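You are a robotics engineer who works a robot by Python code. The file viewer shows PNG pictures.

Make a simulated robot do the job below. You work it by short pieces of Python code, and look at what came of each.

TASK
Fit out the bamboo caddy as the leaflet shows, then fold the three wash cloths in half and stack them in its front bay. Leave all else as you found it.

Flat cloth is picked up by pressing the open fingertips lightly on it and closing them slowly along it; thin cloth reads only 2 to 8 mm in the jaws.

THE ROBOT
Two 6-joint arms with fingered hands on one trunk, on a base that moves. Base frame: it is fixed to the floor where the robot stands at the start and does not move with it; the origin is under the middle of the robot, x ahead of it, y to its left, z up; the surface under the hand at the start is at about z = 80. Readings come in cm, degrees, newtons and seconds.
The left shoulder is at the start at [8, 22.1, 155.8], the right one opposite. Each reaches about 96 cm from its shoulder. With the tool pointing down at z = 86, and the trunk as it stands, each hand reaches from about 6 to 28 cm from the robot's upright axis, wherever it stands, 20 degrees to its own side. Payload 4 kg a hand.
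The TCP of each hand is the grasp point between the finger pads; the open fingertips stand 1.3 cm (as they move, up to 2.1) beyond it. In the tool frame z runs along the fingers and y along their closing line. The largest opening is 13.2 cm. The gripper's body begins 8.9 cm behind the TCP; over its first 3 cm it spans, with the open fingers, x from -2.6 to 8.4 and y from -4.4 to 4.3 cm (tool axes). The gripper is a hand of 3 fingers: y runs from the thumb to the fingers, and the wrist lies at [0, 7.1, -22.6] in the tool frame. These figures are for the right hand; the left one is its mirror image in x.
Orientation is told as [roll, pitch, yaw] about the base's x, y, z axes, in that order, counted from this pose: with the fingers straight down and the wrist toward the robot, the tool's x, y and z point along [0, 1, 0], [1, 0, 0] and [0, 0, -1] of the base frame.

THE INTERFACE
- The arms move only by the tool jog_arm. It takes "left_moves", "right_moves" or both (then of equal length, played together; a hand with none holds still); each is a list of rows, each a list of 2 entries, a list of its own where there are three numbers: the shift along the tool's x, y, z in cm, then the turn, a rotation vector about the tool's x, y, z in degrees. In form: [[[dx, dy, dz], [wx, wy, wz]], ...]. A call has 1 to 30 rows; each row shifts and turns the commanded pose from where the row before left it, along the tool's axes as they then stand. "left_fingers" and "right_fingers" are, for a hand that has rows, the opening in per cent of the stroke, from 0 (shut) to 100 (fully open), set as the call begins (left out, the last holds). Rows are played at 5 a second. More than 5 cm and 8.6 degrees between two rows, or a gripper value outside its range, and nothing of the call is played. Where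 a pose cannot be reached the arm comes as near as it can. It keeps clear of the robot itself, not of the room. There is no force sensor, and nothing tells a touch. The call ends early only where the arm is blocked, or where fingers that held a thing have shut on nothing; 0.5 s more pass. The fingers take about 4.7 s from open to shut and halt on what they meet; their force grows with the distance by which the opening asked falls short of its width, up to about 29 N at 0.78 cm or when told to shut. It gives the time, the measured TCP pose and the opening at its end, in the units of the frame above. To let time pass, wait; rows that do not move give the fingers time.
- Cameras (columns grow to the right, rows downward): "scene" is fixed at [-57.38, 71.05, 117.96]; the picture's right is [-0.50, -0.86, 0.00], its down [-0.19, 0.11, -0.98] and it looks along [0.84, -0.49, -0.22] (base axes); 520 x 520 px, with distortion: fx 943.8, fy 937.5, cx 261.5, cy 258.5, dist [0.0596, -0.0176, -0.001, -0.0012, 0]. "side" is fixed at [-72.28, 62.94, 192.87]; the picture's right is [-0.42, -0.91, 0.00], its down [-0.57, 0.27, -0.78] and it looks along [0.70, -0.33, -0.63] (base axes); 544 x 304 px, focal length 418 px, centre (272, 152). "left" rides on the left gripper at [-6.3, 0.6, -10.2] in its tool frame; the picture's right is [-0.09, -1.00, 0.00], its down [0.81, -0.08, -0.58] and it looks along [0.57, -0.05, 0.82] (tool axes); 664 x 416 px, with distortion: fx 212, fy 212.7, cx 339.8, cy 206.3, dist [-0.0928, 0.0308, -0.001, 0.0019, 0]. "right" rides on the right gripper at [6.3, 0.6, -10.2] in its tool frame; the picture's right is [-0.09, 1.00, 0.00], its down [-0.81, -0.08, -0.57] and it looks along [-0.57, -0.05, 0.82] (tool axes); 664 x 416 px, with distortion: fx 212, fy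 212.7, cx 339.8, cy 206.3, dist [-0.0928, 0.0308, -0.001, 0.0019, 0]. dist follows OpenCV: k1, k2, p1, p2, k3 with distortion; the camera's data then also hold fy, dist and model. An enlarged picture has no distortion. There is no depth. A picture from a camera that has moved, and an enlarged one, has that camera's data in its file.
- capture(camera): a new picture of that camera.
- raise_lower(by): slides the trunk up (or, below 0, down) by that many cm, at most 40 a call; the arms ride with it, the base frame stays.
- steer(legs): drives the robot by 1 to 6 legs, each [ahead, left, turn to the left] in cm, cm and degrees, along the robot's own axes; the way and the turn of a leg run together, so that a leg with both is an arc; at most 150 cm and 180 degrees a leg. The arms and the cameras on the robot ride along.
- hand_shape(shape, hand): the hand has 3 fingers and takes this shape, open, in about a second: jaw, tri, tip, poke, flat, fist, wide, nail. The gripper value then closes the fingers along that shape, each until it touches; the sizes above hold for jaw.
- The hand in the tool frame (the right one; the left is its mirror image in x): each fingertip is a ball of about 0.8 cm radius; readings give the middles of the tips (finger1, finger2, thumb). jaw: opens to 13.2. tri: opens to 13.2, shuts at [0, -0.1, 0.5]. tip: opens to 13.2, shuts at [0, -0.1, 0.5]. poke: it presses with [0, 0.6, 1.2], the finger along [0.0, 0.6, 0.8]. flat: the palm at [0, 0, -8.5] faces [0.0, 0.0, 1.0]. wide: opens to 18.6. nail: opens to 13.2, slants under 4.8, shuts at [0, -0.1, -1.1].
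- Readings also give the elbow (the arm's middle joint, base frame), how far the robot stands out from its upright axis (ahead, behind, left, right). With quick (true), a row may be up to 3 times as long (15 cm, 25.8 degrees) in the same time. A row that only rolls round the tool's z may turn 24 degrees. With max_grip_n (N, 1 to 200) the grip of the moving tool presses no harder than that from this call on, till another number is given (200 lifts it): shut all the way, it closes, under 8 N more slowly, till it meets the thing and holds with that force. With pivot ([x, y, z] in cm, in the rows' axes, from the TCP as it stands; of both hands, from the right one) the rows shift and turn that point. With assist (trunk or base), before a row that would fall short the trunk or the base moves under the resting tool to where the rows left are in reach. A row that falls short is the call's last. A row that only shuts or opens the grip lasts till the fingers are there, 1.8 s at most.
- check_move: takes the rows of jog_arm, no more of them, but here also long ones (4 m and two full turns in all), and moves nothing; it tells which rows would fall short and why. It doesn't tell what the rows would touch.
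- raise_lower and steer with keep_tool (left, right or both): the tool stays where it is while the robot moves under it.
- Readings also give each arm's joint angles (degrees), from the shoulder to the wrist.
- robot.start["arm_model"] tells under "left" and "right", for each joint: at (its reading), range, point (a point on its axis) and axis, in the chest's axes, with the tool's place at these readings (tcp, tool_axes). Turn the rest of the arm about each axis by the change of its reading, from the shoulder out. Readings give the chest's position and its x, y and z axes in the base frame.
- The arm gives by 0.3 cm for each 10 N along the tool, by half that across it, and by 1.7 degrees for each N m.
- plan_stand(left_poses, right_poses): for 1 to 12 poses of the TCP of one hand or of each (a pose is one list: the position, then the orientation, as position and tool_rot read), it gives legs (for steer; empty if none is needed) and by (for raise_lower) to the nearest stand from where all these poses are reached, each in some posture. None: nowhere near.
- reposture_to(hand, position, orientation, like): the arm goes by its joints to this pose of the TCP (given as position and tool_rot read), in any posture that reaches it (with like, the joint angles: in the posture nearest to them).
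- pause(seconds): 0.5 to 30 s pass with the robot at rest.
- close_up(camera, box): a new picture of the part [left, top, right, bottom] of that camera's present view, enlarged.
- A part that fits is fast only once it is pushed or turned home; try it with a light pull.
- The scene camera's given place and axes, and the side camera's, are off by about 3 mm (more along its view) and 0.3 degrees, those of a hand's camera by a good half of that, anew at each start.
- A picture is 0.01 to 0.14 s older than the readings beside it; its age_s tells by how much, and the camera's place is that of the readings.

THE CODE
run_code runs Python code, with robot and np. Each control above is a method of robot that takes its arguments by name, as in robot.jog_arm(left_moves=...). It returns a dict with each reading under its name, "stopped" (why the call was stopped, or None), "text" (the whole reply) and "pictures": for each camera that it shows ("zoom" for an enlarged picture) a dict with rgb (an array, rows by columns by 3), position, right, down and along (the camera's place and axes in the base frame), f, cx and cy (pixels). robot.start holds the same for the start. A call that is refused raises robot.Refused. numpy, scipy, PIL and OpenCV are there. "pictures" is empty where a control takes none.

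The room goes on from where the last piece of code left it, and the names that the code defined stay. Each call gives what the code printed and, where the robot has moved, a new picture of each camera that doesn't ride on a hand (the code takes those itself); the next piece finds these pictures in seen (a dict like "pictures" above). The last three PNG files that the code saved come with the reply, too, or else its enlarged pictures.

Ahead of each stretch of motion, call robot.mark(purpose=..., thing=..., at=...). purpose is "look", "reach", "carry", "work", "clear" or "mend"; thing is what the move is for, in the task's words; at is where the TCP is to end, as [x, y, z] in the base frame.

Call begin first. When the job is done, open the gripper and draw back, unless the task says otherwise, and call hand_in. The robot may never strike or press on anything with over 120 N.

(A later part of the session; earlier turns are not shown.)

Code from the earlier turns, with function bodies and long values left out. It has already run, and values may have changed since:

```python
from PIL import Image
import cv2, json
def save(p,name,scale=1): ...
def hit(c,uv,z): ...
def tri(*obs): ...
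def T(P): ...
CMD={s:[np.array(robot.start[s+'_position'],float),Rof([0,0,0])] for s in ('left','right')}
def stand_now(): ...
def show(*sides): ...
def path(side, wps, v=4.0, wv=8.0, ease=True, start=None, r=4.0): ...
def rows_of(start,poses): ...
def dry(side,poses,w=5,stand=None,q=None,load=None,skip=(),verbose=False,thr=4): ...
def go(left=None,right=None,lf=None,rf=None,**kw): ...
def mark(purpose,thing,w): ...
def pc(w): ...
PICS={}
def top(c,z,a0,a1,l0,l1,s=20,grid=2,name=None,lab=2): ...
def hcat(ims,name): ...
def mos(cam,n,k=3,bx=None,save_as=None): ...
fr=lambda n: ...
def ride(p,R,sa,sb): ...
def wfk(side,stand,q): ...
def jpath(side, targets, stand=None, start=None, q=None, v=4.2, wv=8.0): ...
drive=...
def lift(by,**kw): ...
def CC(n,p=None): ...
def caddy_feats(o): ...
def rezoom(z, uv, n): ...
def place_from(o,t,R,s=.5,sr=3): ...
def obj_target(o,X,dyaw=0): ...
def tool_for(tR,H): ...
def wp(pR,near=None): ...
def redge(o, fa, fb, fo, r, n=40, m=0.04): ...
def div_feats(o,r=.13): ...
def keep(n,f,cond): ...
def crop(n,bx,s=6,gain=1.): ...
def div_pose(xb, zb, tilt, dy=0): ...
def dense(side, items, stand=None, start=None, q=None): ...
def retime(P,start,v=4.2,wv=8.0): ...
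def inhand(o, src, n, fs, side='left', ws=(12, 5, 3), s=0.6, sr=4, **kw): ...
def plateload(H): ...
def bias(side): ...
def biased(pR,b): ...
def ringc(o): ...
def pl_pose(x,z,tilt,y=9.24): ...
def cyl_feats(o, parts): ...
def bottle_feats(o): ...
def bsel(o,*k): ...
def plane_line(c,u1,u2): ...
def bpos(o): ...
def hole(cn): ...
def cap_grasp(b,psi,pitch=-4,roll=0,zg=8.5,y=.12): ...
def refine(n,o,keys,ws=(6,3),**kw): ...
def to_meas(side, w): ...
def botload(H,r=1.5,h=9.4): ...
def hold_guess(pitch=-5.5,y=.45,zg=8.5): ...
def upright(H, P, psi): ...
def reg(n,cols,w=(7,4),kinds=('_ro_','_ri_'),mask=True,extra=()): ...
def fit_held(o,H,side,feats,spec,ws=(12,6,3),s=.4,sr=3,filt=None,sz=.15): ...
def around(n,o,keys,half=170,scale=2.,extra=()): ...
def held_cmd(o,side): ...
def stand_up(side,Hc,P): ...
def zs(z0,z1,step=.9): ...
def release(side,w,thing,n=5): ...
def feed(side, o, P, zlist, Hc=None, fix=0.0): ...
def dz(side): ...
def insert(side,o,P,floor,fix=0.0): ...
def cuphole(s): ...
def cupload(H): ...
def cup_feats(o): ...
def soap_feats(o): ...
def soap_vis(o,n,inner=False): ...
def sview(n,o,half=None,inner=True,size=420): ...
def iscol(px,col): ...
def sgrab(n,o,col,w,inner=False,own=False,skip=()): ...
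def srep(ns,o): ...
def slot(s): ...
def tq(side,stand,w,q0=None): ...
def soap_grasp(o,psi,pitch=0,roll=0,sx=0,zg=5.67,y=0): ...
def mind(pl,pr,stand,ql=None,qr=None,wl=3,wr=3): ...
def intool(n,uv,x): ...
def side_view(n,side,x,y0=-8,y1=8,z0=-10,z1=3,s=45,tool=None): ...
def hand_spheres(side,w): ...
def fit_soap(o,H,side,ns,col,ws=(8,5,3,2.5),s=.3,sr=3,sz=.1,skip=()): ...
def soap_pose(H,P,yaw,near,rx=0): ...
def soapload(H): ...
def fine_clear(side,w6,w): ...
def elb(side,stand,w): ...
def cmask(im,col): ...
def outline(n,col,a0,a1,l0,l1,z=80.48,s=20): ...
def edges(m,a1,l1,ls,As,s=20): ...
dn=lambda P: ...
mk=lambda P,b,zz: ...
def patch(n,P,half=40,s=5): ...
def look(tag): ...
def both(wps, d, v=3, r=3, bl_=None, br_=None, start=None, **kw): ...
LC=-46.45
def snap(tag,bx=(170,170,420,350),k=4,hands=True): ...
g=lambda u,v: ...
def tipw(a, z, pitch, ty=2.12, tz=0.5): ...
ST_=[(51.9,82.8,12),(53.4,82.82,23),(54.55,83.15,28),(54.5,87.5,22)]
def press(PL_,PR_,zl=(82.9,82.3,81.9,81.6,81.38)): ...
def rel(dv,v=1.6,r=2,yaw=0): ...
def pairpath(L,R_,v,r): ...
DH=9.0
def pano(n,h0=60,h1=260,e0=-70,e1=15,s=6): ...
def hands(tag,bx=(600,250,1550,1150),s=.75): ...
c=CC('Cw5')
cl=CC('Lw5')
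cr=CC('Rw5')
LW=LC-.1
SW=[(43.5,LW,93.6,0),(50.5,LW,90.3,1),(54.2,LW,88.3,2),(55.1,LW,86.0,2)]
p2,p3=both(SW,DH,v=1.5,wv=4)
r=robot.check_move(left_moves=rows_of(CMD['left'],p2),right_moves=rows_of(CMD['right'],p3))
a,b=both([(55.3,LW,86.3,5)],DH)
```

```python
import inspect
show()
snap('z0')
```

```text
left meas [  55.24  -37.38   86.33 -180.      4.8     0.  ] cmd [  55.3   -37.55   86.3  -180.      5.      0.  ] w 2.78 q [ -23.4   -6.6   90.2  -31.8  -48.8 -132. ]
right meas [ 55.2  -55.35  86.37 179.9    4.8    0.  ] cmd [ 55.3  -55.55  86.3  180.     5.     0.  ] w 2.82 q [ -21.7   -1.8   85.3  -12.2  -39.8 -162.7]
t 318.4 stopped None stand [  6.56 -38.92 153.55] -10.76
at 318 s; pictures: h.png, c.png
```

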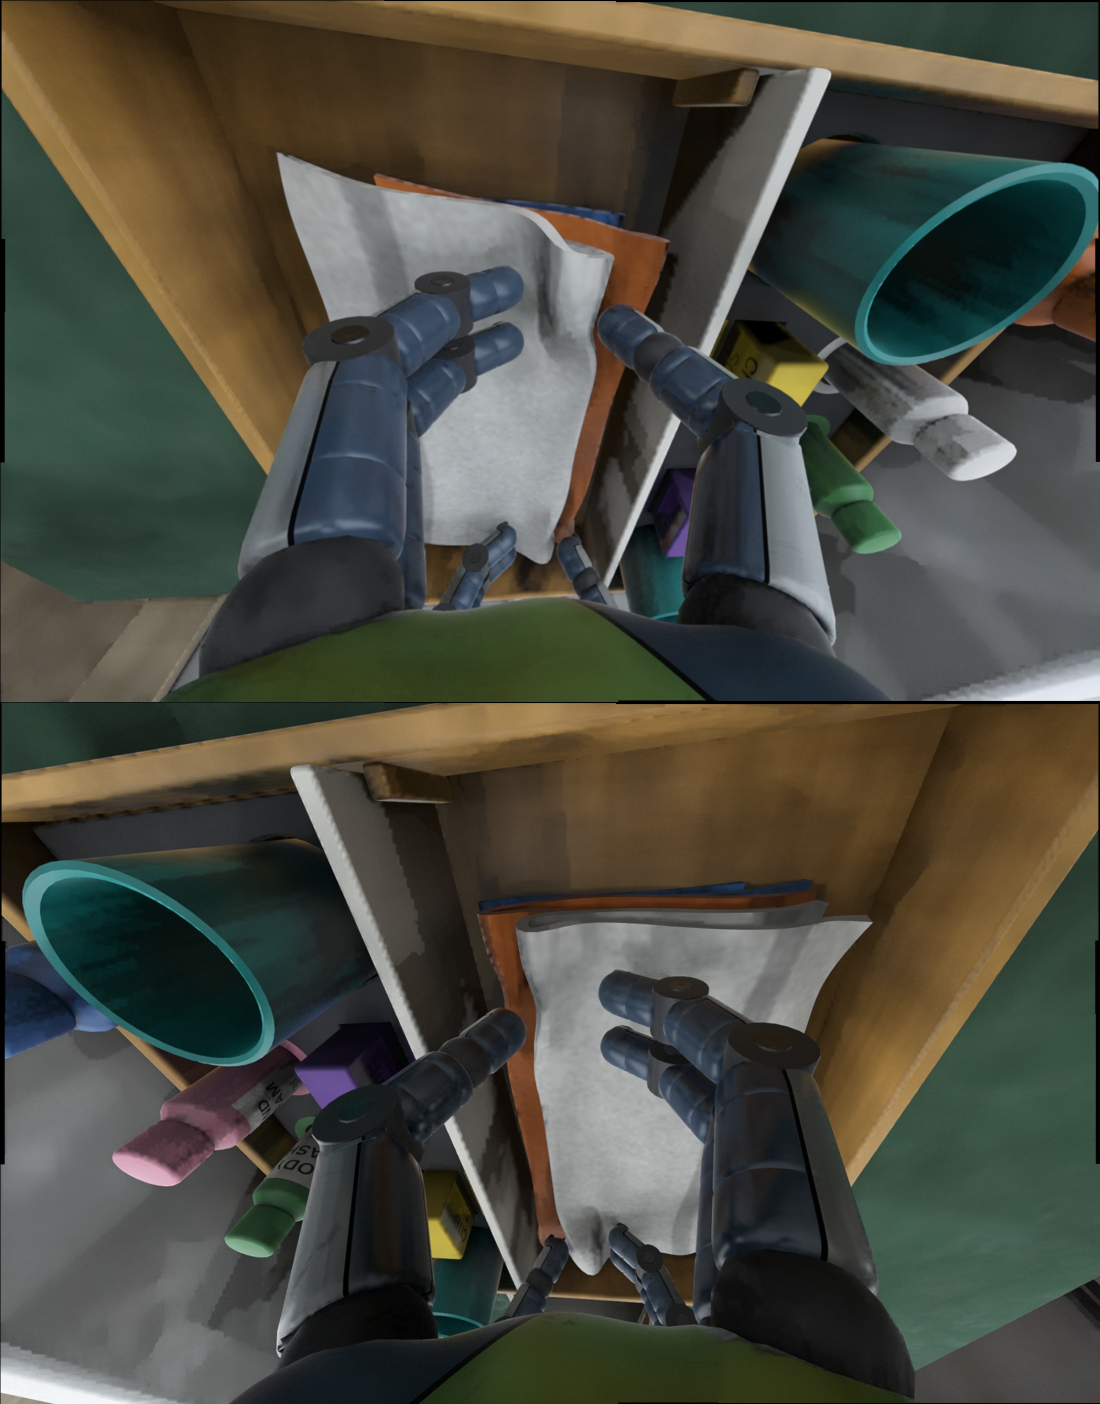

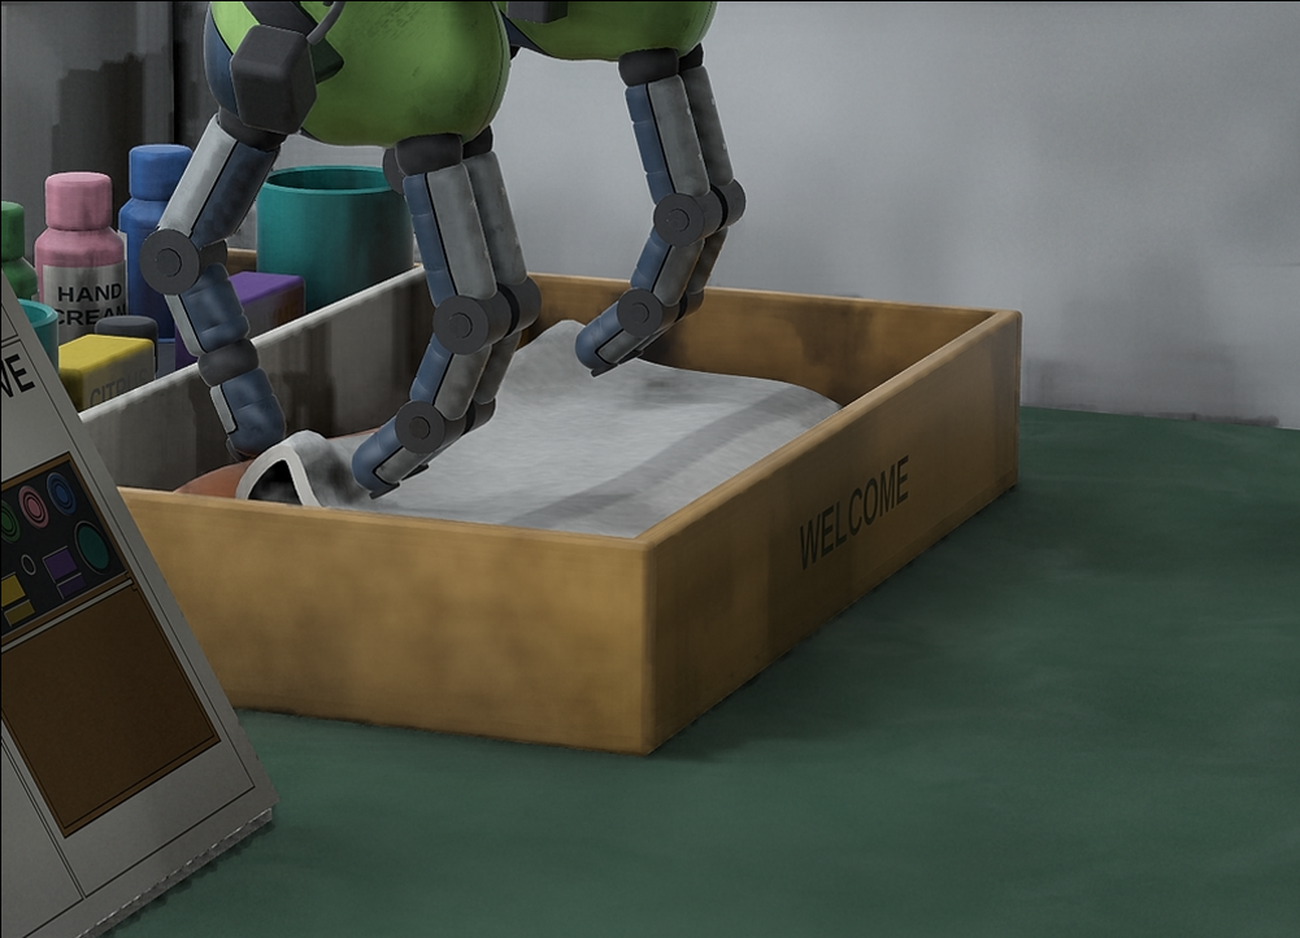

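```python
print(ST_ if 'ST_' in globals() else None)
ST_=[(53.6,85.6,11),(54.7,85.55,22),(55.7,85.6,30),(56.2,86.2,33),(56.0,87.8,31)]
SW=[(tipw(a,z,p)[0],LW,tipw(a,z,p)[1],p) for a,z,p in ST_]
print(np.round(SW,2))
pl,pr=both(SW,DH,v=.9,wv=4,r=.4)
print(len(pl),len(pr))
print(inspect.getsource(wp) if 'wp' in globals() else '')
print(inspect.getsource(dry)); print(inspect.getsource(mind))
for p in pl: print(np.round(wp(p,-180),2), fine_clear('left',wp(p,-180),2.8))
for p in pr: print(np.round(wp(p,180),2), fine_clear('right',wp(p,180),2.8))
```

```text
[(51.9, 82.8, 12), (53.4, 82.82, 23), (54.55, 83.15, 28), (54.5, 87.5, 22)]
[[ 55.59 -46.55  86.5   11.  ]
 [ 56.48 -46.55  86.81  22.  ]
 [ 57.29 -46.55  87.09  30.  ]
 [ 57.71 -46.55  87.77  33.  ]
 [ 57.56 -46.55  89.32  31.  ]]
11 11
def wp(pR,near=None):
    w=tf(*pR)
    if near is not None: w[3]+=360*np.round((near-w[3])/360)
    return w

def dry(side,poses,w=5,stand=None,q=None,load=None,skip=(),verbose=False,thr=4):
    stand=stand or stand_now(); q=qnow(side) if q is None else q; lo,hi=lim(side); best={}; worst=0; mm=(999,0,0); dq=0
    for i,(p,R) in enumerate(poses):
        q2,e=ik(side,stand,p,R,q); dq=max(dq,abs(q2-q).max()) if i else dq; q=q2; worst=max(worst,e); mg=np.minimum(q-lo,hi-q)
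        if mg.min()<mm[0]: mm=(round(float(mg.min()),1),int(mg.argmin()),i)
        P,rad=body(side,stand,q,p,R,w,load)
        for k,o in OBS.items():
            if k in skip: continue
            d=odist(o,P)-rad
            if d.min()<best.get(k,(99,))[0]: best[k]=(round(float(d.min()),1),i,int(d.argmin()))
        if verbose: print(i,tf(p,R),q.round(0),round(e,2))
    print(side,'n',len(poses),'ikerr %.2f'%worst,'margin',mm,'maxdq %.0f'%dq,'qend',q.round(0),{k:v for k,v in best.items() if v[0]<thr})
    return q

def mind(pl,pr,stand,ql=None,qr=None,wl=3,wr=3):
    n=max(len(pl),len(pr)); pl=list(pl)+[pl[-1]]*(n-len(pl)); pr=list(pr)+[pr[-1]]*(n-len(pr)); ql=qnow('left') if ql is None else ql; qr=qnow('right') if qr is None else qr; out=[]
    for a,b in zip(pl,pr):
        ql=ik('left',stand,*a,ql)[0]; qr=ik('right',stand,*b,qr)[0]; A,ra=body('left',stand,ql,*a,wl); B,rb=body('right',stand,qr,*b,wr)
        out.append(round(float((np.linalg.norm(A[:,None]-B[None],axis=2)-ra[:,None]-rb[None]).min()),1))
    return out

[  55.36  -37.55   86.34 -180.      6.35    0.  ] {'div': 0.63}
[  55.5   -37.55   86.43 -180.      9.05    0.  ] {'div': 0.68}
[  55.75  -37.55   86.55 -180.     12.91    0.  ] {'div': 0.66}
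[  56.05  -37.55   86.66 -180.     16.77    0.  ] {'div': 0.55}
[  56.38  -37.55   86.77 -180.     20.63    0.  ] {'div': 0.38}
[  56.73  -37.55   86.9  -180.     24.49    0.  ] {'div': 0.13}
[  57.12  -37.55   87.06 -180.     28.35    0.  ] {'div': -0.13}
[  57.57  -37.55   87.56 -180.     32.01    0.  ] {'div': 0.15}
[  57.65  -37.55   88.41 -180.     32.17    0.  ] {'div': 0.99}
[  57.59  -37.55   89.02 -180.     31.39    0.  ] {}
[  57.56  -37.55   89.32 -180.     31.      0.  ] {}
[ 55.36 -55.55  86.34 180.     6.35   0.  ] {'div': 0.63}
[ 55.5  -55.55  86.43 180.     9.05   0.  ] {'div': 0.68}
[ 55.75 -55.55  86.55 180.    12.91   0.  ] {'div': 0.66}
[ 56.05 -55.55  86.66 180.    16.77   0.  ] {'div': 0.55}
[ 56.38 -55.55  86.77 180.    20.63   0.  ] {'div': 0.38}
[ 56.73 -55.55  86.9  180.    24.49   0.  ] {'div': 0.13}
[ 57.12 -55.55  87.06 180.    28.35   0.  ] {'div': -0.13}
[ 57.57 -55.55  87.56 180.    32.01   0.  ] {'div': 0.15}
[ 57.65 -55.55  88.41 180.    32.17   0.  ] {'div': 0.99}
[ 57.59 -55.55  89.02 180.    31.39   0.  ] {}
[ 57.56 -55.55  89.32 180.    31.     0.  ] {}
at 318 s; pictures: none, as the robot has not moved
```

```python
ST_=[(53.55,85.6,14),(54.5,85.55,27),(55.35,85.6,36),(55.75,86.2,38),(55.3,88.2,35)]
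SW=[(tipw(a,z,p)[0],LW,tipw(a,z,p)[1],p) for a,z,p in ST_]
print(np.round(SW,2))
pl,pr=both(SW,DH,v=.9,wv=4.5,r=.4)
print(len(pl),len(pr))
for p in pl: print(np.round(wp(p,-180),2), fine_clear('left',wp(p,-180),2.8))
ql=dry('left',pl,2.8); qr=dry('right',pr,2.8); print(mind(pl,pr,stand_now()))
OUT=[(54,LW,93.5,25),(38,-44,99,5)]
st=(wp(pl[-1],-180),wp(pr[-1],180))
```

```text
[[ 55.49 -46.55  86.6   14.  ]
 [ 56.16 -46.55  86.96  27.  ]
 [ 56.77 -46.55  87.25  36.  ]
 [ 57.11 -46.55  87.9   38.  ]
 [ 56.75 -46.55  89.83  35.  ]]
12 12
[  55.33  -37.55   86.35 -180.      6.52    0.  ] {'div': 0.67}
[  55.39  -37.55   86.45 -180.      9.55    0.  ] {'div': 0.81}
[  55.52  -37.55   86.59 -180.     13.88    0.  ] {'div': 0.93}
[  55.71  -37.55   86.71 -180.     18.21    0.  ] {'div': 0.94}
[  55.93  -37.55   86.83 -180.     22.54    0.  ] {'div': 0.87}
[  56.17  -37.55   86.96 -180.     26.87    0.  ] {'div': 0.73}
[  56.45  -37.55   87.09 -180.     31.2     0.  ] {'div': 0.59}
[  56.77  -37.55   87.32 -180.     35.53    0.  ] {'div': 0.54}
[  57.06  -37.55   88.08 -180.     37.61    0.  ] {'div': 1.04}
[  56.92  -37.55   88.93 -180.     36.39    0.  ] {}
[  56.81  -37.55   89.53 -180.     35.46    0.  ] {}
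[  56.75  -37.55   89.83 -180.     35.      0.  ] {}
left n 12 ikerr 0.00 margin (42.0, 5, 0) maxdq 9 qend [-33. -14.  90. -83. -43. -85.] {'divider': (0.5, 7, 23), 'plate': (3.2, 0, 23), 'cupL': (2.2, 0, 8)}
right n 12 ikerr 0.00 margin (9.6, 5, 0) maxdq 28 qend [-24. -12.  88. -83. -13. -94.] {'divider': (0.5, 7, 23), 'plate': (3.2, 0, 23), 'cupR': (2.0, 0, 8)}
[7.0, 7.0, 7.0, 7.0, 7.0, 7.0, 7.0, 7.0, 7.0, 7.0, 7.0, 7.0]
at 318 s; pictures: none, as the robot has not moved
```

```python
ST_=[(53.55,85.6,14),(54.5,85.55,27),(55.35,85.6,36),(55.75,86.2,38)]
SWL=[(tipw(a,z,p)[0],LW+DH,tipw(a,z,p)[1],-180,p,0) for a,z,p in ST_]
pl=path('left',SWL+[(56.6,LW+DH,90.5,-180,33,0)],v=.9,wv=4.5,r=.4)
pr=path('right',[(55.1,LW-DH,88,180,7,0),(54.2,LW-DH,92.5,180,10,0)],v=.8,wv=4,r=1)
print(len(pl),len(pr))
dry('left',pl,2.8); dry('right',pr,2.8); print(mind(pl,pr,stand_now()))
print(min(min(fine_clear('left',wp(p,-180),2.8).values(),default=9) for p in pl), min(min(fine_clear('right',wp(p,180),2.8).values(),default=9) for p in pr))
mark('work','white wash cloth',(56.6,LW+DH,90.5))
r=go(left=pl,right=pr)
show(); snap('z1')
```

```text
13 10
left n 13 ikerr 0.00 margin (42.0, 5, 0) maxdq 9 qend [-33. -14.  92. -78. -42. -91.] {'divider': (0.5, 7, 23), 'plate': (3.2, 0, 23), 'cupL': (2.2, 0, 8)}
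right n 10 ikerr 0.00 margin (8.7, 5, 0) maxdq 2 qend [ -22.   -7.   99.  -13.  -44. -163.] {'divider': (0.8, 0, 14), 'plate': (3.3, 0, 23), 'cupR': (2.1, 0, 8)}
[7.0, 7.1, 7.3, 7.7, 8.3, 9.0, 9.8, 10.1, 10.1, 10.0, 9.8, 9.5, 9.3]
0.53 0.77
left meas [  56.49  -37.37   90.57 -179.9    33.2     0.2 ] cmd [  56.6   -37.55   90.5  -180.     33.      0.  ] w 2.78 q [-33.1 -14.8  93.  -78.2 -42.6 -90.3]
right meas [ 54.09 -55.38  92.6  179.9   10.3    0.1 ] cmd [ 54.2  -55.55  92.5  180.    10.     0.  ] w 2.82 q [ -22.7   -7.6  100.1  -13.6  -43.6 -162.4]
t 321.5 stopped None stand [  6.5  -38.91 153.55] -10.76
at 322 s; pictures: scene, side, h.png, c.png
```

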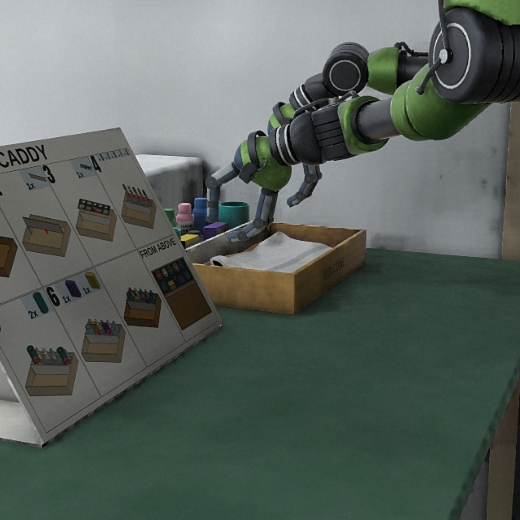

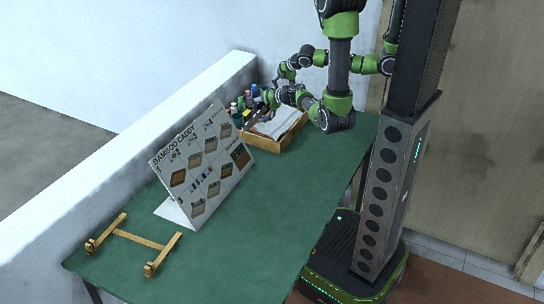

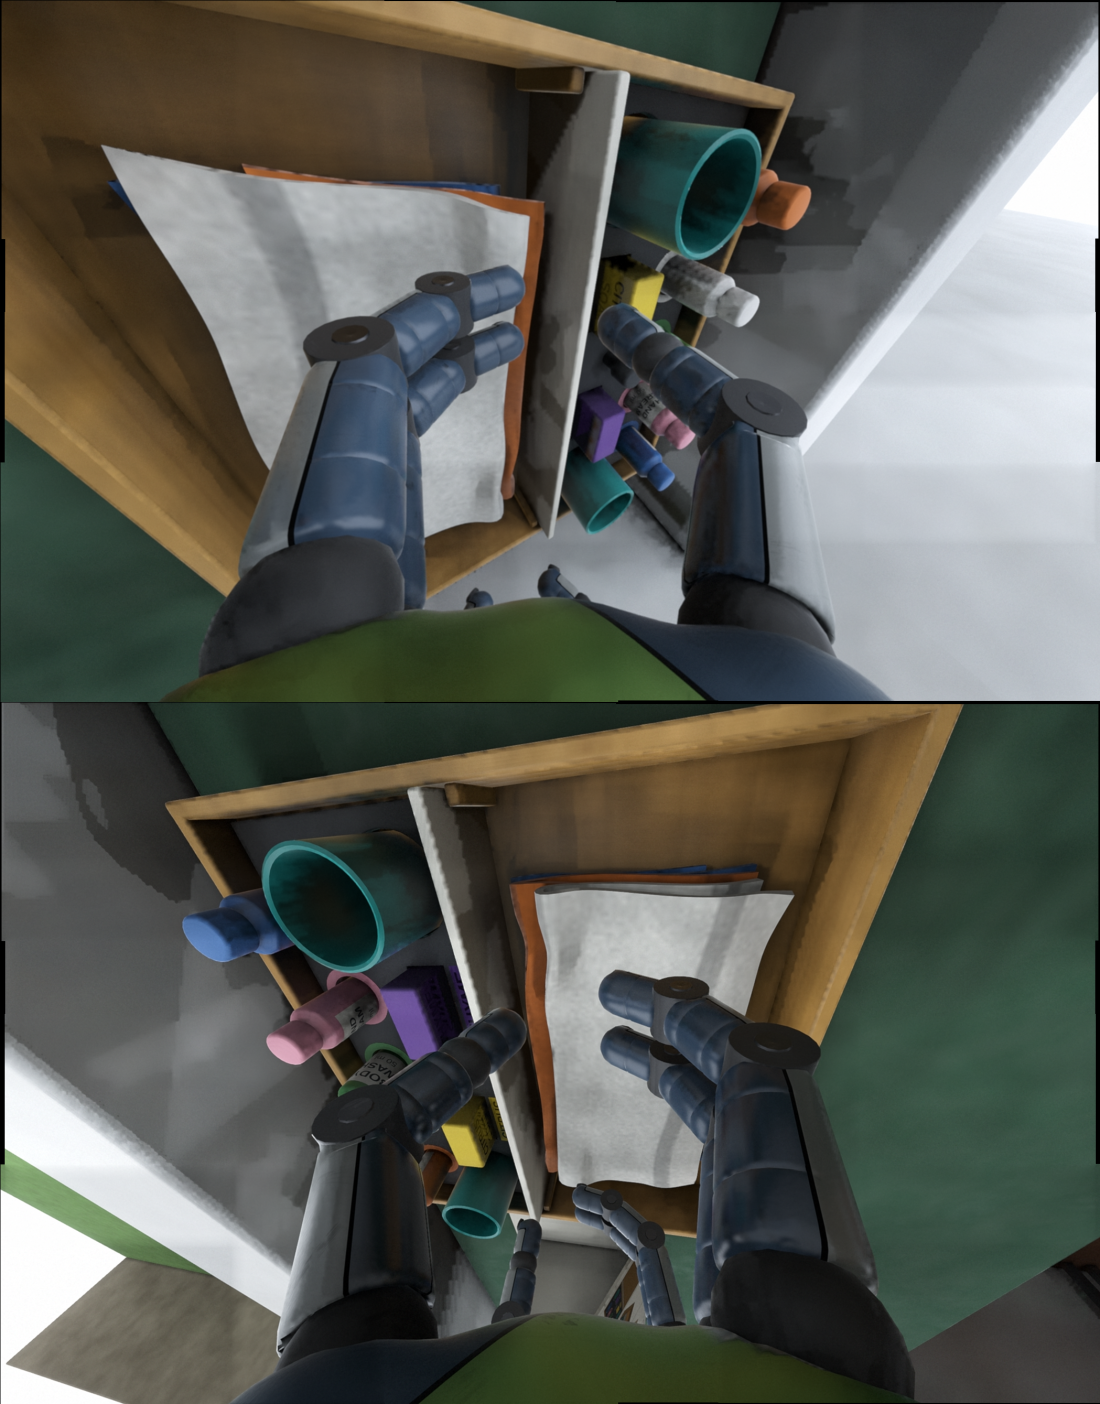

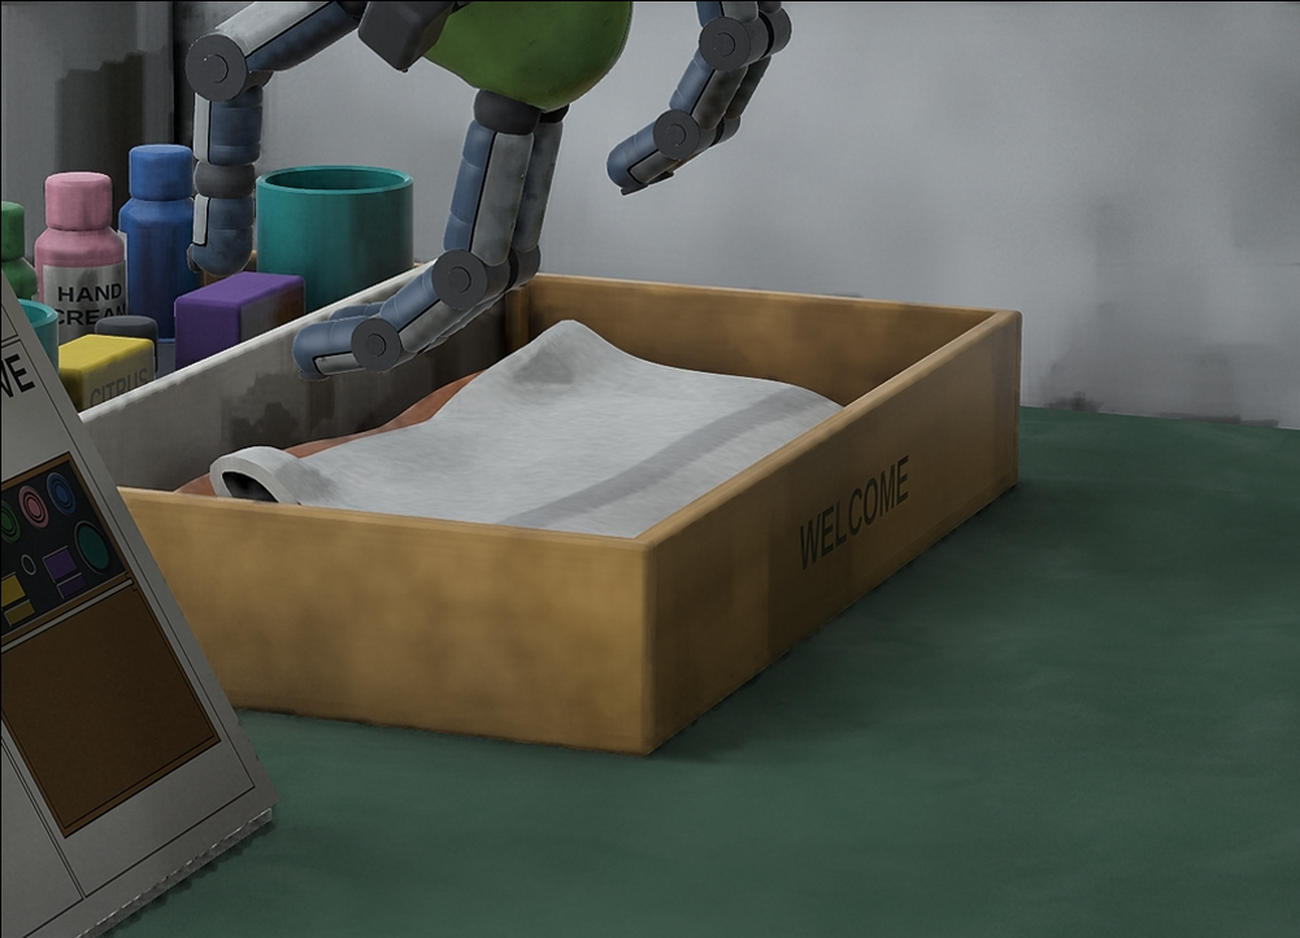

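```python
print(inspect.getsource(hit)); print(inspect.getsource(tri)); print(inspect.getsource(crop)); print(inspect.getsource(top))
print(PICS['Lz1']['rgb'].shape)
a=crop('Lz1',(130,180,1100,560),1.4,1.1); b=crop('Rz1',(860,240,1560,480),1.9,1.1)
print(type(a))
def arr(x): return np.array(x)
a=arr(a); b=arr(b); w=max(a.shape[1],b.shape[1])
pad=lambda x: np.pad(x,((0,0),(0,w-x.shape[1]),(0,0)))
Image.fromarray(np.vstack([pad(a),pad(b)]).astype('uint8')).save('h.png')
```

```text
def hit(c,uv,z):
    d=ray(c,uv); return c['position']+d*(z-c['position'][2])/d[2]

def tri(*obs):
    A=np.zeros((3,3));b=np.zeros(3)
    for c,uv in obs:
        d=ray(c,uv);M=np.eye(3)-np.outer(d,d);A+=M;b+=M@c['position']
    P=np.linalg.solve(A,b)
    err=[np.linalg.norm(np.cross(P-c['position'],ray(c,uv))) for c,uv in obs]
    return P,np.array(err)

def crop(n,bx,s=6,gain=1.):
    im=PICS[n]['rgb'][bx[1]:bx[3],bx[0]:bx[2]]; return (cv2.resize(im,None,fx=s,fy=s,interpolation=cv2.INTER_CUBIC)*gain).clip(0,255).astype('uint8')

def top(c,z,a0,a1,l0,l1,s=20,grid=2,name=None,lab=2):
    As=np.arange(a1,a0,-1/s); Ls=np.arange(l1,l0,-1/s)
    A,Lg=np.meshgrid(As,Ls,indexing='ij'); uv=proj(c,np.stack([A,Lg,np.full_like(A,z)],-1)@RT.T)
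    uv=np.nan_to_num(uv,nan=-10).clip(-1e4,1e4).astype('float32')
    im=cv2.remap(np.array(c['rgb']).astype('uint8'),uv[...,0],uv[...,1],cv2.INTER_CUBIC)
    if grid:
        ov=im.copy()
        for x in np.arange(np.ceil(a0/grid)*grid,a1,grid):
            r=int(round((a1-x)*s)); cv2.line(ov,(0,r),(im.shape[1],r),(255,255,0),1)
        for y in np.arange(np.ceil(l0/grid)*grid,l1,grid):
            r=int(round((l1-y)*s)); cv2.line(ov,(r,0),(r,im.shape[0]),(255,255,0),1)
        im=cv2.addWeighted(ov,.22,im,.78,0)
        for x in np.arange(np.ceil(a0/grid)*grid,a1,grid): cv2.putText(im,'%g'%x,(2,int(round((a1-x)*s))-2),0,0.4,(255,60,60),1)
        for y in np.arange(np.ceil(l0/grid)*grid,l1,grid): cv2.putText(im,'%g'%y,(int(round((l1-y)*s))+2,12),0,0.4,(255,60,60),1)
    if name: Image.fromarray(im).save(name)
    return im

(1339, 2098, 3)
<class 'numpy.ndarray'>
at 322 s; pictures: h.png
```

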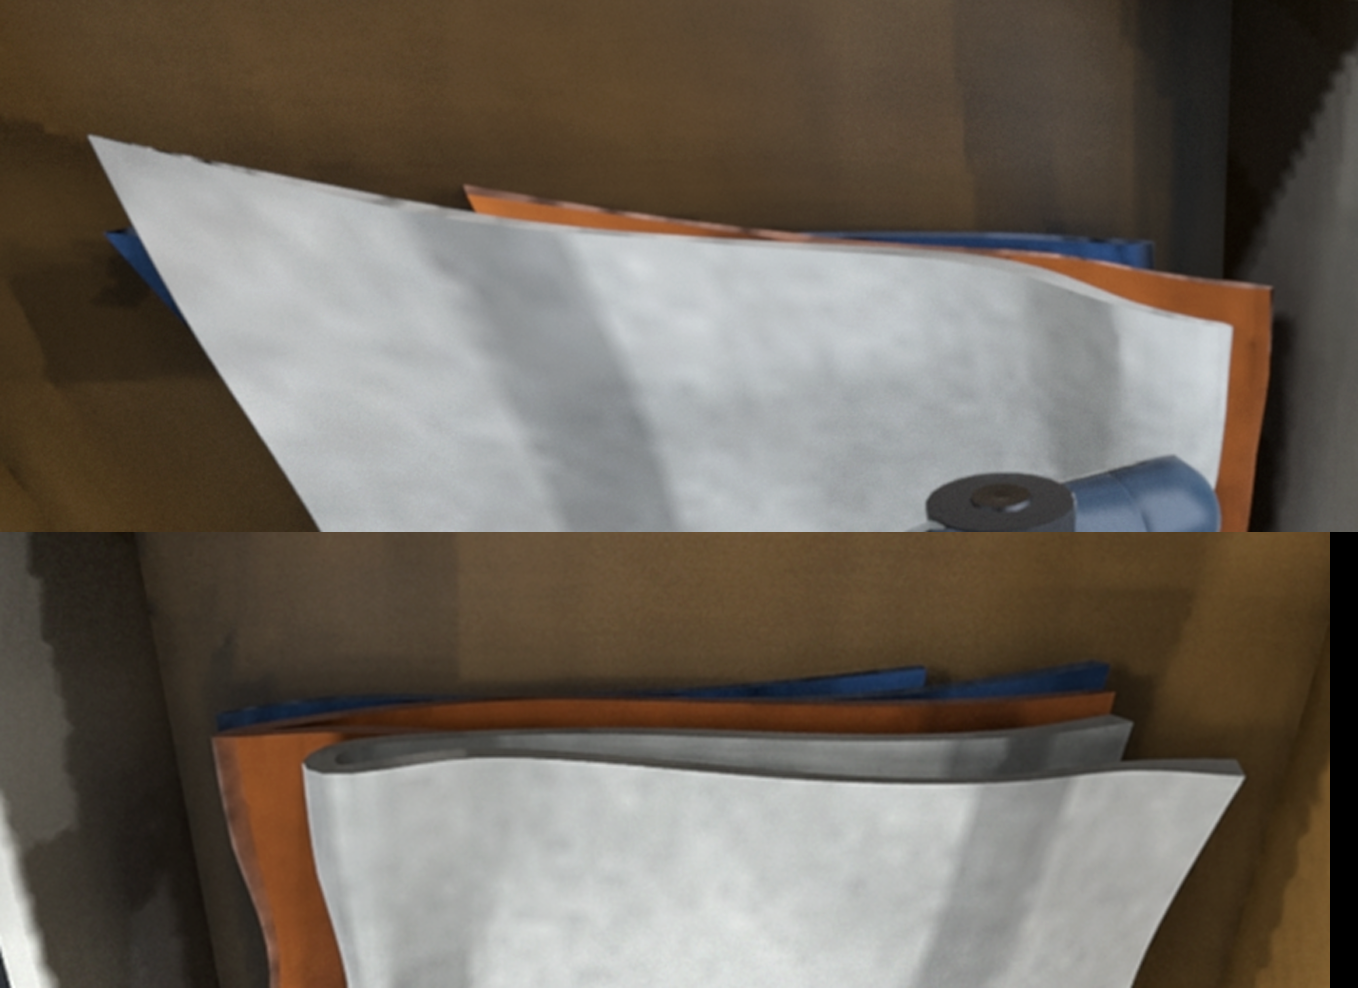

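```python
c=lambda n: PICS[n]
def t3(nm,*o):
    P,e=tri(*[(c(n),uv) for n,uv in o]); print(nm,T(P).round(2),e.round(2))
t3('TL',('Lz0',(528,292)),('Lz1',(192.9,276.4)))
t3('TR',('Rz0',(1663,418)),('Rz1',(1514.2,368.4)))
t3('BR',('Rz0',(1577,387)),('Rz1',(1455.3,340.5)))
t3('foldR',('Rz0',(986,425)),('Rz1',(860+305/1.9,240+232/1.9)))
t3('foldL',('Lz1',(1010,412)),('Rz1',(562/.5243,(1186-702)/.5243)))
t3('orangeTL',('Lz0',(374/.5243,176/.5243)),('Lz1',(130+464/1.4,180+185/1.4)))
t3('orangeFoldL',('Lz0',(669/.5243,241/.5243)),('Lz1',(130+1271/1.4,180+288/1.4)))
mos('side','Sz1',6,bx=(235,95,320,160)); save(PICS['Sz1'],'s.png',2)
hcat([top(c('Lz1'),84.2,41,61,-62,-30,s=20),top(c('Rz1'),84.2,41,61,-62,-30,s=20)],'t.png')
```

```text
TL [ 45.92 -32.89  83.72] [0.02 0.02]
TR [ 44.09 -57.3   83.22] [0.04 0.04]
BR [ 45.5  -57.91  82.73] [0.02 0.02]
foldR [ 56.79 -58.44  84.42] [0.03 0.03]
foldL [ 57.41 -34.68  86.1 ] [0.05 0.05]
orangeTL [ 48.55 -33.35  83.38] [0.05 0.05]
orangeFoldL [ 58.99 -34.56  84.48] [0. 0.]
at 322 s; pictures: s.png, t.png
```

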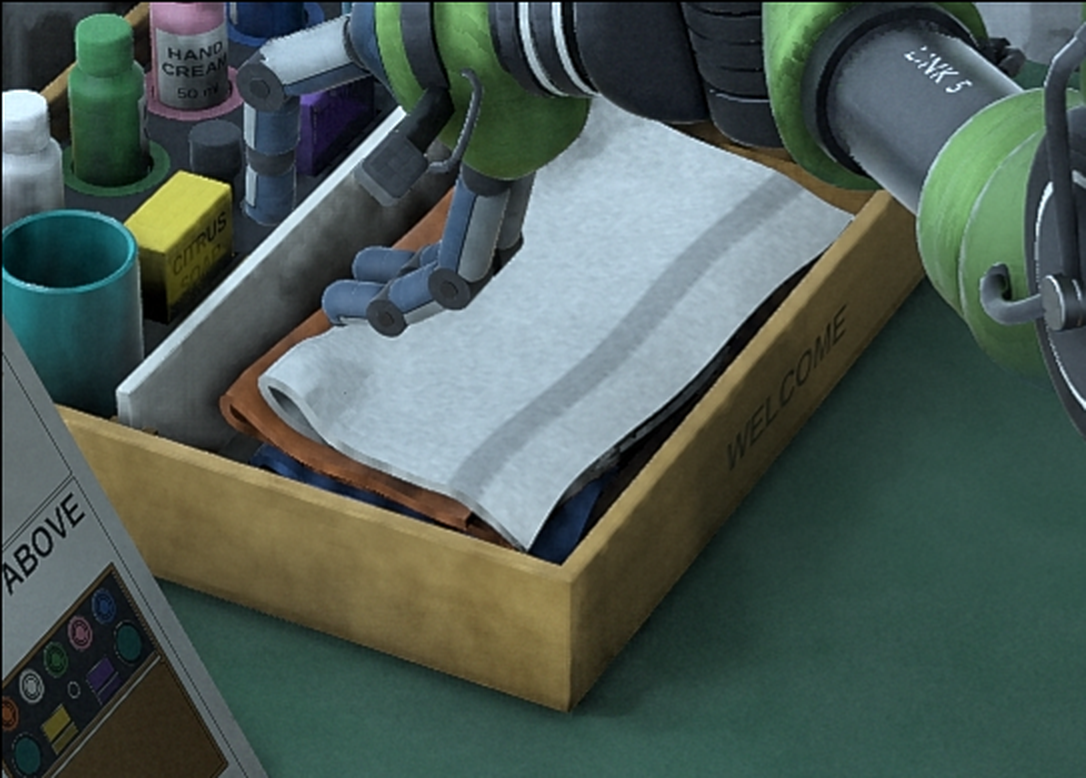

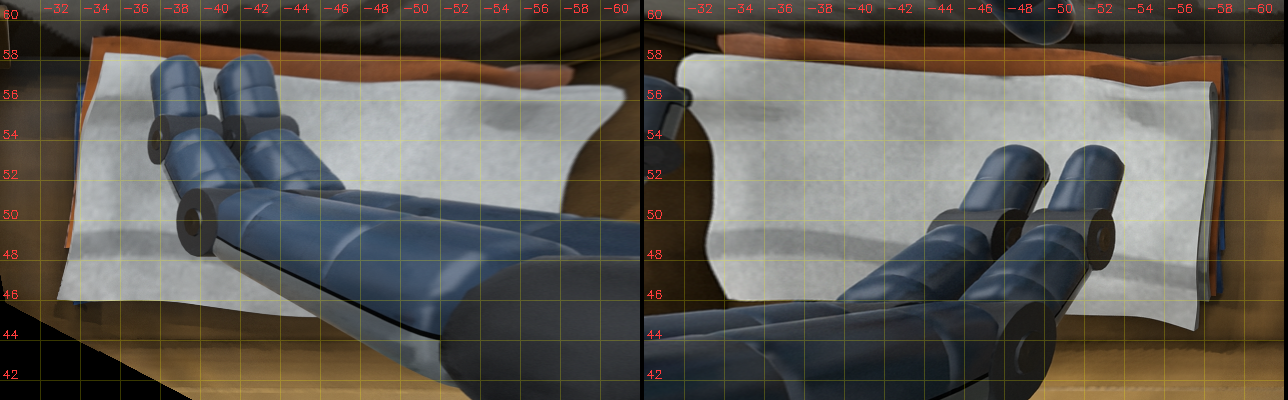

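```python
pl=path('left',[(53.5,-37.3,96,-180,27,0),(37,-35,102,-180,10,0)],v=3,wv=5,r=4)
pr=path('right',[(52,-55.3,97,180,8,0),(37,-53,102,180,2,0)],v=2.8,wv=5,r=4)
print(len(pl),len(pr))
dry('left',pl,8,thr=8); dry('right',pr,8,thr=8); print(mind(pl,pr,stand_now(),wl=8,wr=8))
chk=robot.check_move(left_moves=rows_of(CMD['left'],pl+[pl[-1]]*(max(len(pl),len(pr))-len(pl))),right_moves=rows_of(CMD['right'],pr+[pr[-1]]*(max(len(pl),len(pr))-len(pr))))
print(chk['text'])
```

```text
10 10
left n 10 ikerr 0.00 margin (13.6, 2, 9) maxdq 8 qend [ -54.  -32.  133.  -45.  -79. -116.] {'table': (7.6, 0, 21), 'cadF': (7.9, 0, 10), 'cadL': (6.4, 0, 22), 'divider': (5.3, 0, 23), 'cupL': (3.7, 0, 23), 'yellowS': (6.4, 0, 23)}
right n 10 ikerr 0.00 margin (7.7, 5, 2) maxdq 5 qend [ -37.  -26.  132.  -18.  -69. -153.] {'wall': (6.3, 9, 46), 'divider': (5.6, 0, 23), 'cupR': (4.6, 0, 23), 'purpleS': (7.4, 0, 23)}
[9.1, 8.9, 8.4, 8.1, 7.9, 7.7, 7.5, 7.4, 7.3, 7.3]
every row is in reach
left fingertips at the last pose, as now bent (base frame): [[48.1, -5.5, 101.1], [49.6, -7.4, 101.2], [52.3, -3.8, 102.1]]
right fingertips at the last pose, as now bent (base frame): [[60.4, -21.7, 101.5], [58.9, -19.8, 101.5], [63.2, -18.0, 101.7]]
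at 322 s; pictures: scene, side
```

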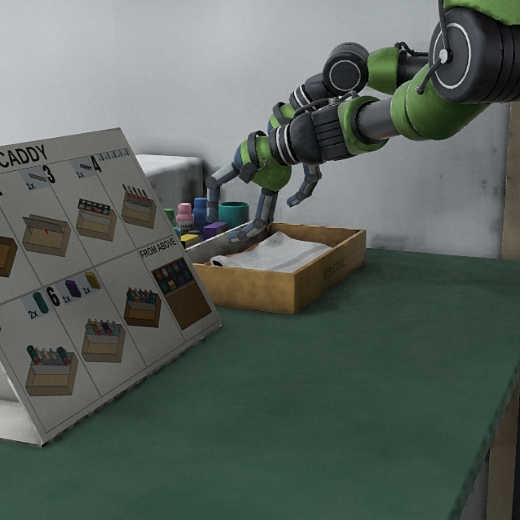

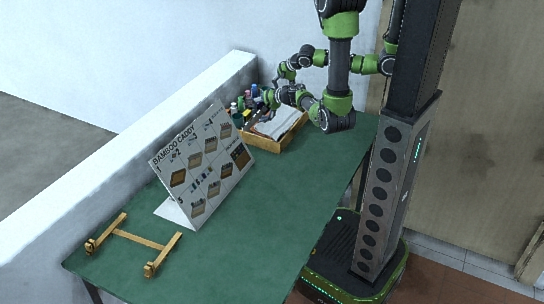

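```python
mark('clear','wash cloths',(37,-44,102))
r=go(left=pl,right=pr,lf=65,rf=65)
show(); snap('z2')
mos('side','Sz2',6,bx=(220,80,320,160)); save(PICS['Sz2'],'s.png',2)
```

```text
left meas [  36.89  -34.76  102.04 -179.8    10.3     0.1 ] cmd [  37.  -35.  102. -180.   10.    0.] w 8.54 q [ -55.4  -32.2  133.9  -45.7  -79.9 -114.3]
right meas [ 36.84 -52.78 102.06 179.9    2.4    0.2 ] cmd [ 37. -53. 102. 180.   2.   0.] w 8.61 q [ -38.2  -26.5  132.9  -19.7  -68.7 -151.6]
t 324.6 stopped None stand [  6.37 -38.88 153.55] -10.76
at 325 s; pictures: scene, side, h.png, c.png, s.png
```

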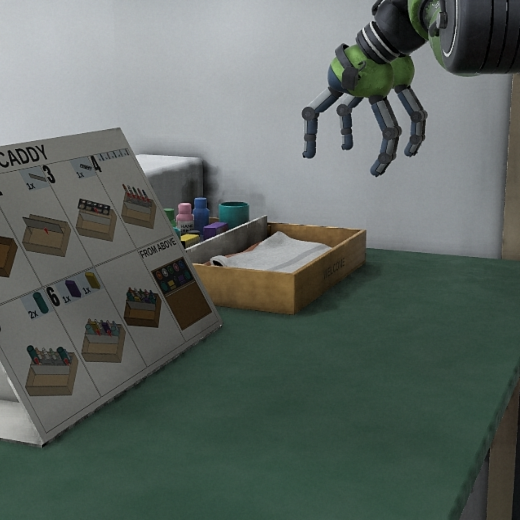

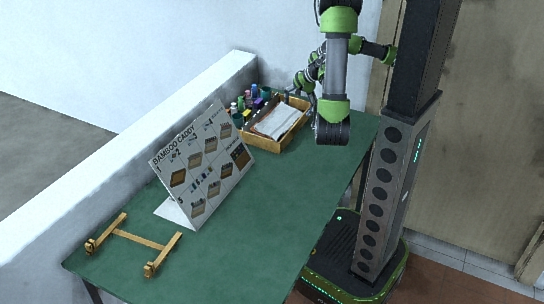

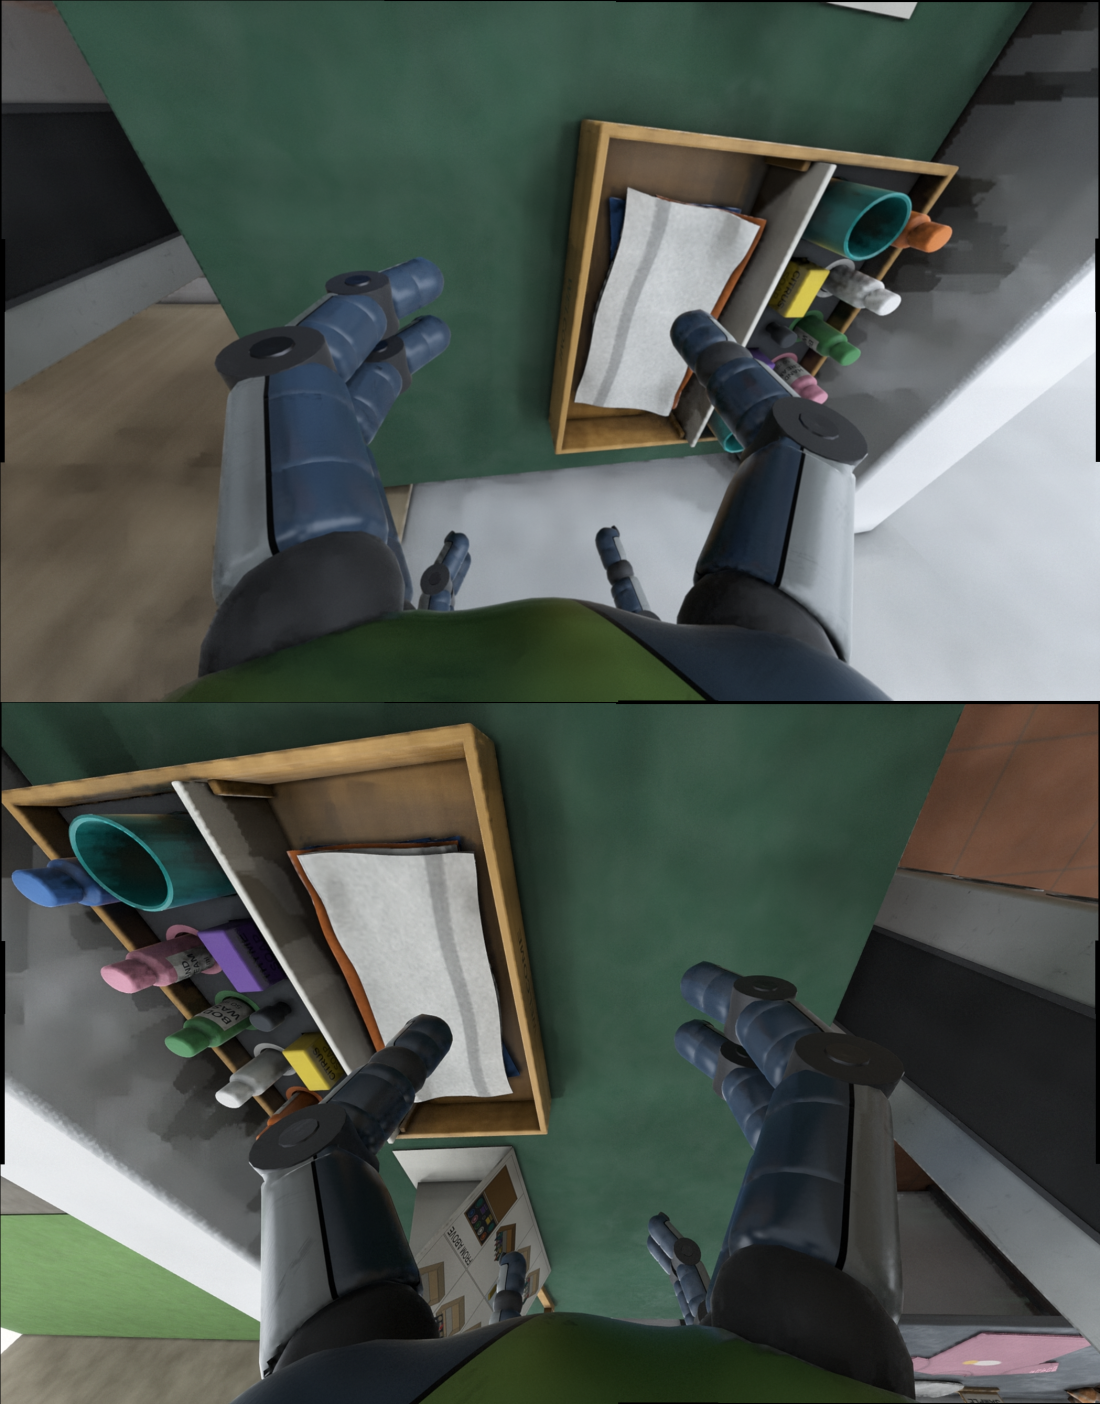

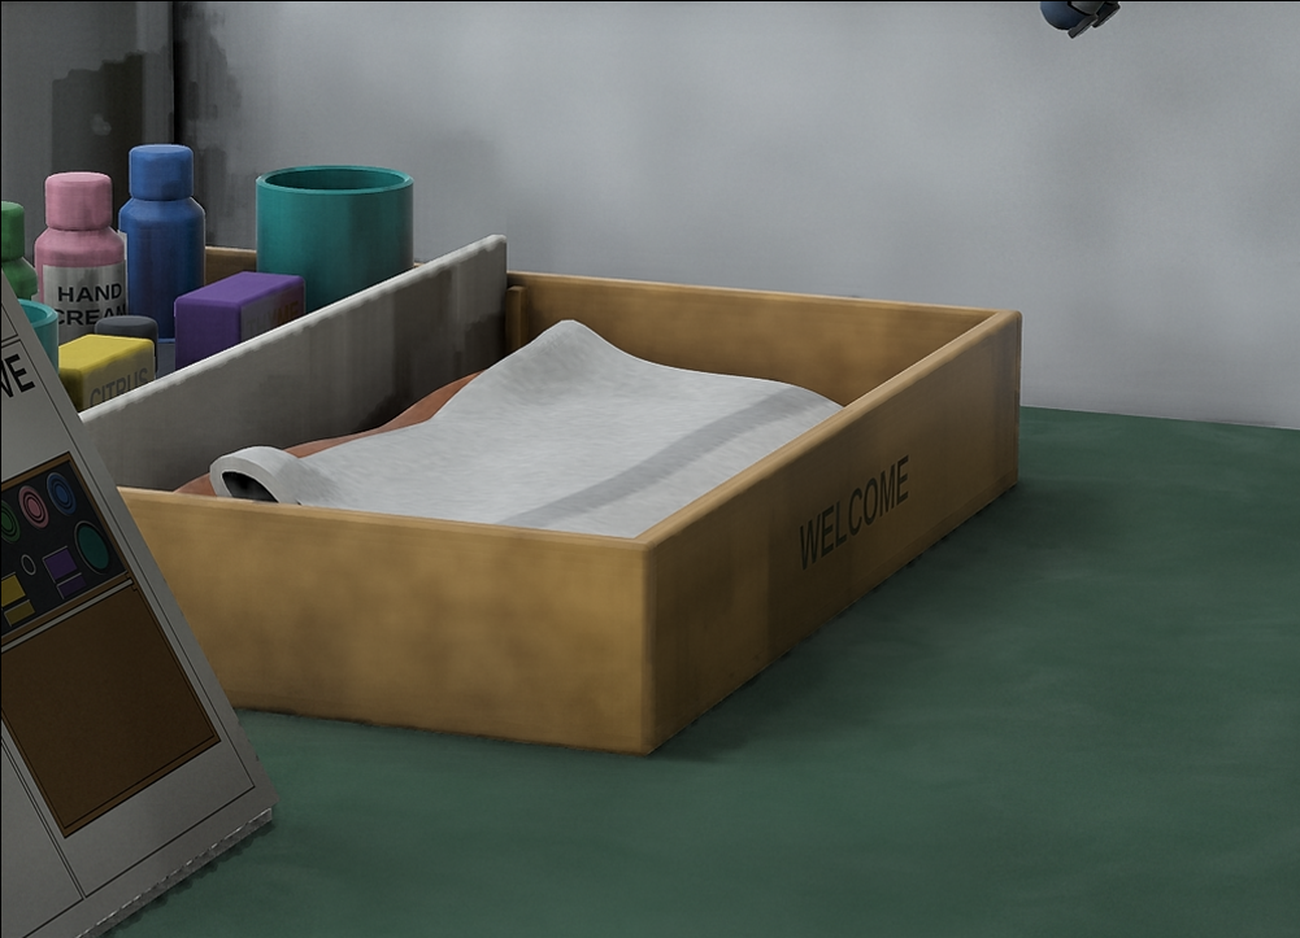

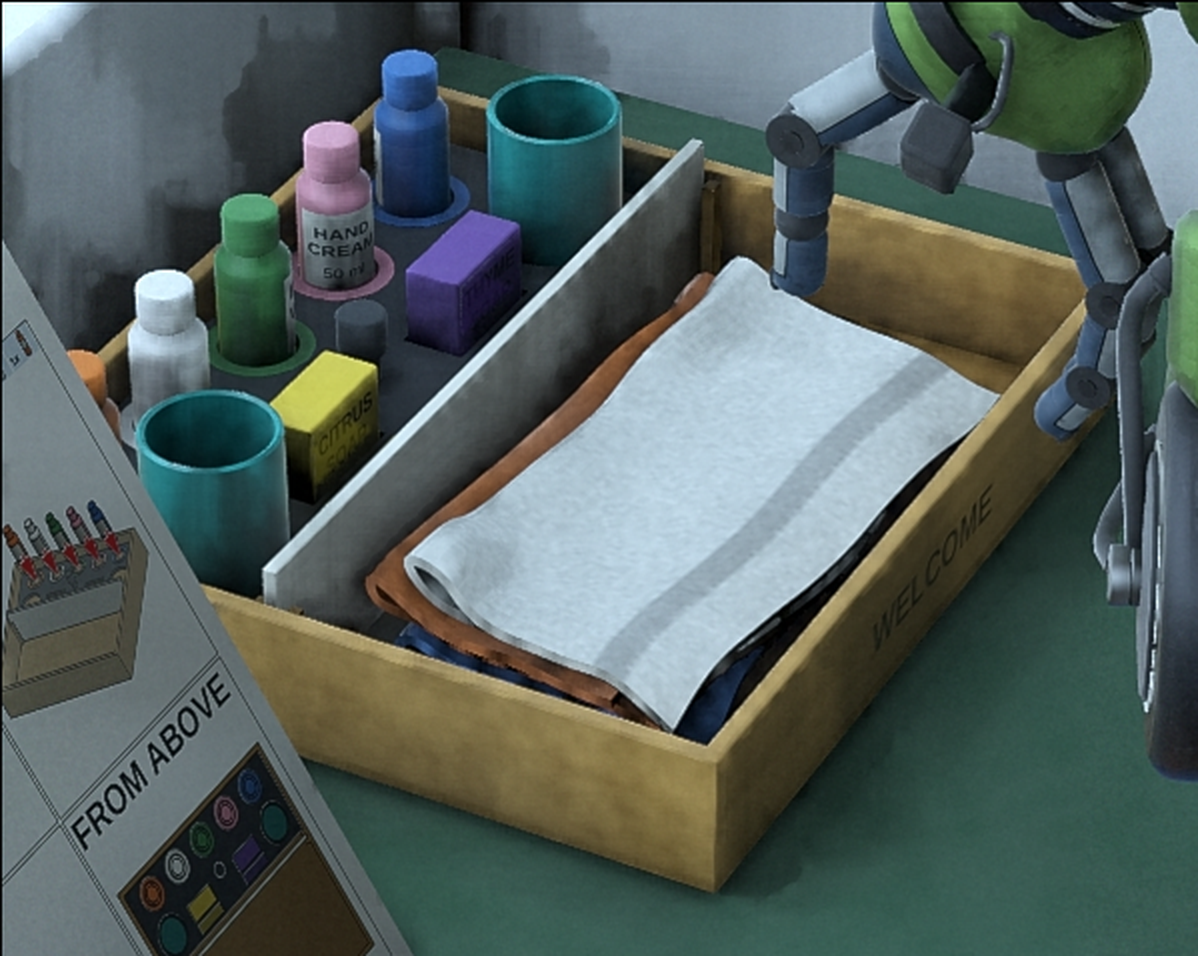

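```python
S0=robot.start['pictures']
n1=robot.capture(camera='side')['pictures']['side']['rgb']; n2=robot.capture(camera='scene')['pictures']['scene']['rgb']
up=lambda x,s: cv2.resize(np.array(x).astype('uint8'),None,fx=s,fy=s,interpolation=cv2.INTER_CUBIC)
Image.fromarray(np.vstack([up(S0['side']['rgb'],2),up(n1,2)])).save('cmp1.png')
Image.fromarray(np.hstack([up(S0['scene']['rgb'],1.3),up(n2,1.3)])).save('cmp2.png')
```

```text
at 325 s; pictures: cmp1.png, cmp2.png
```

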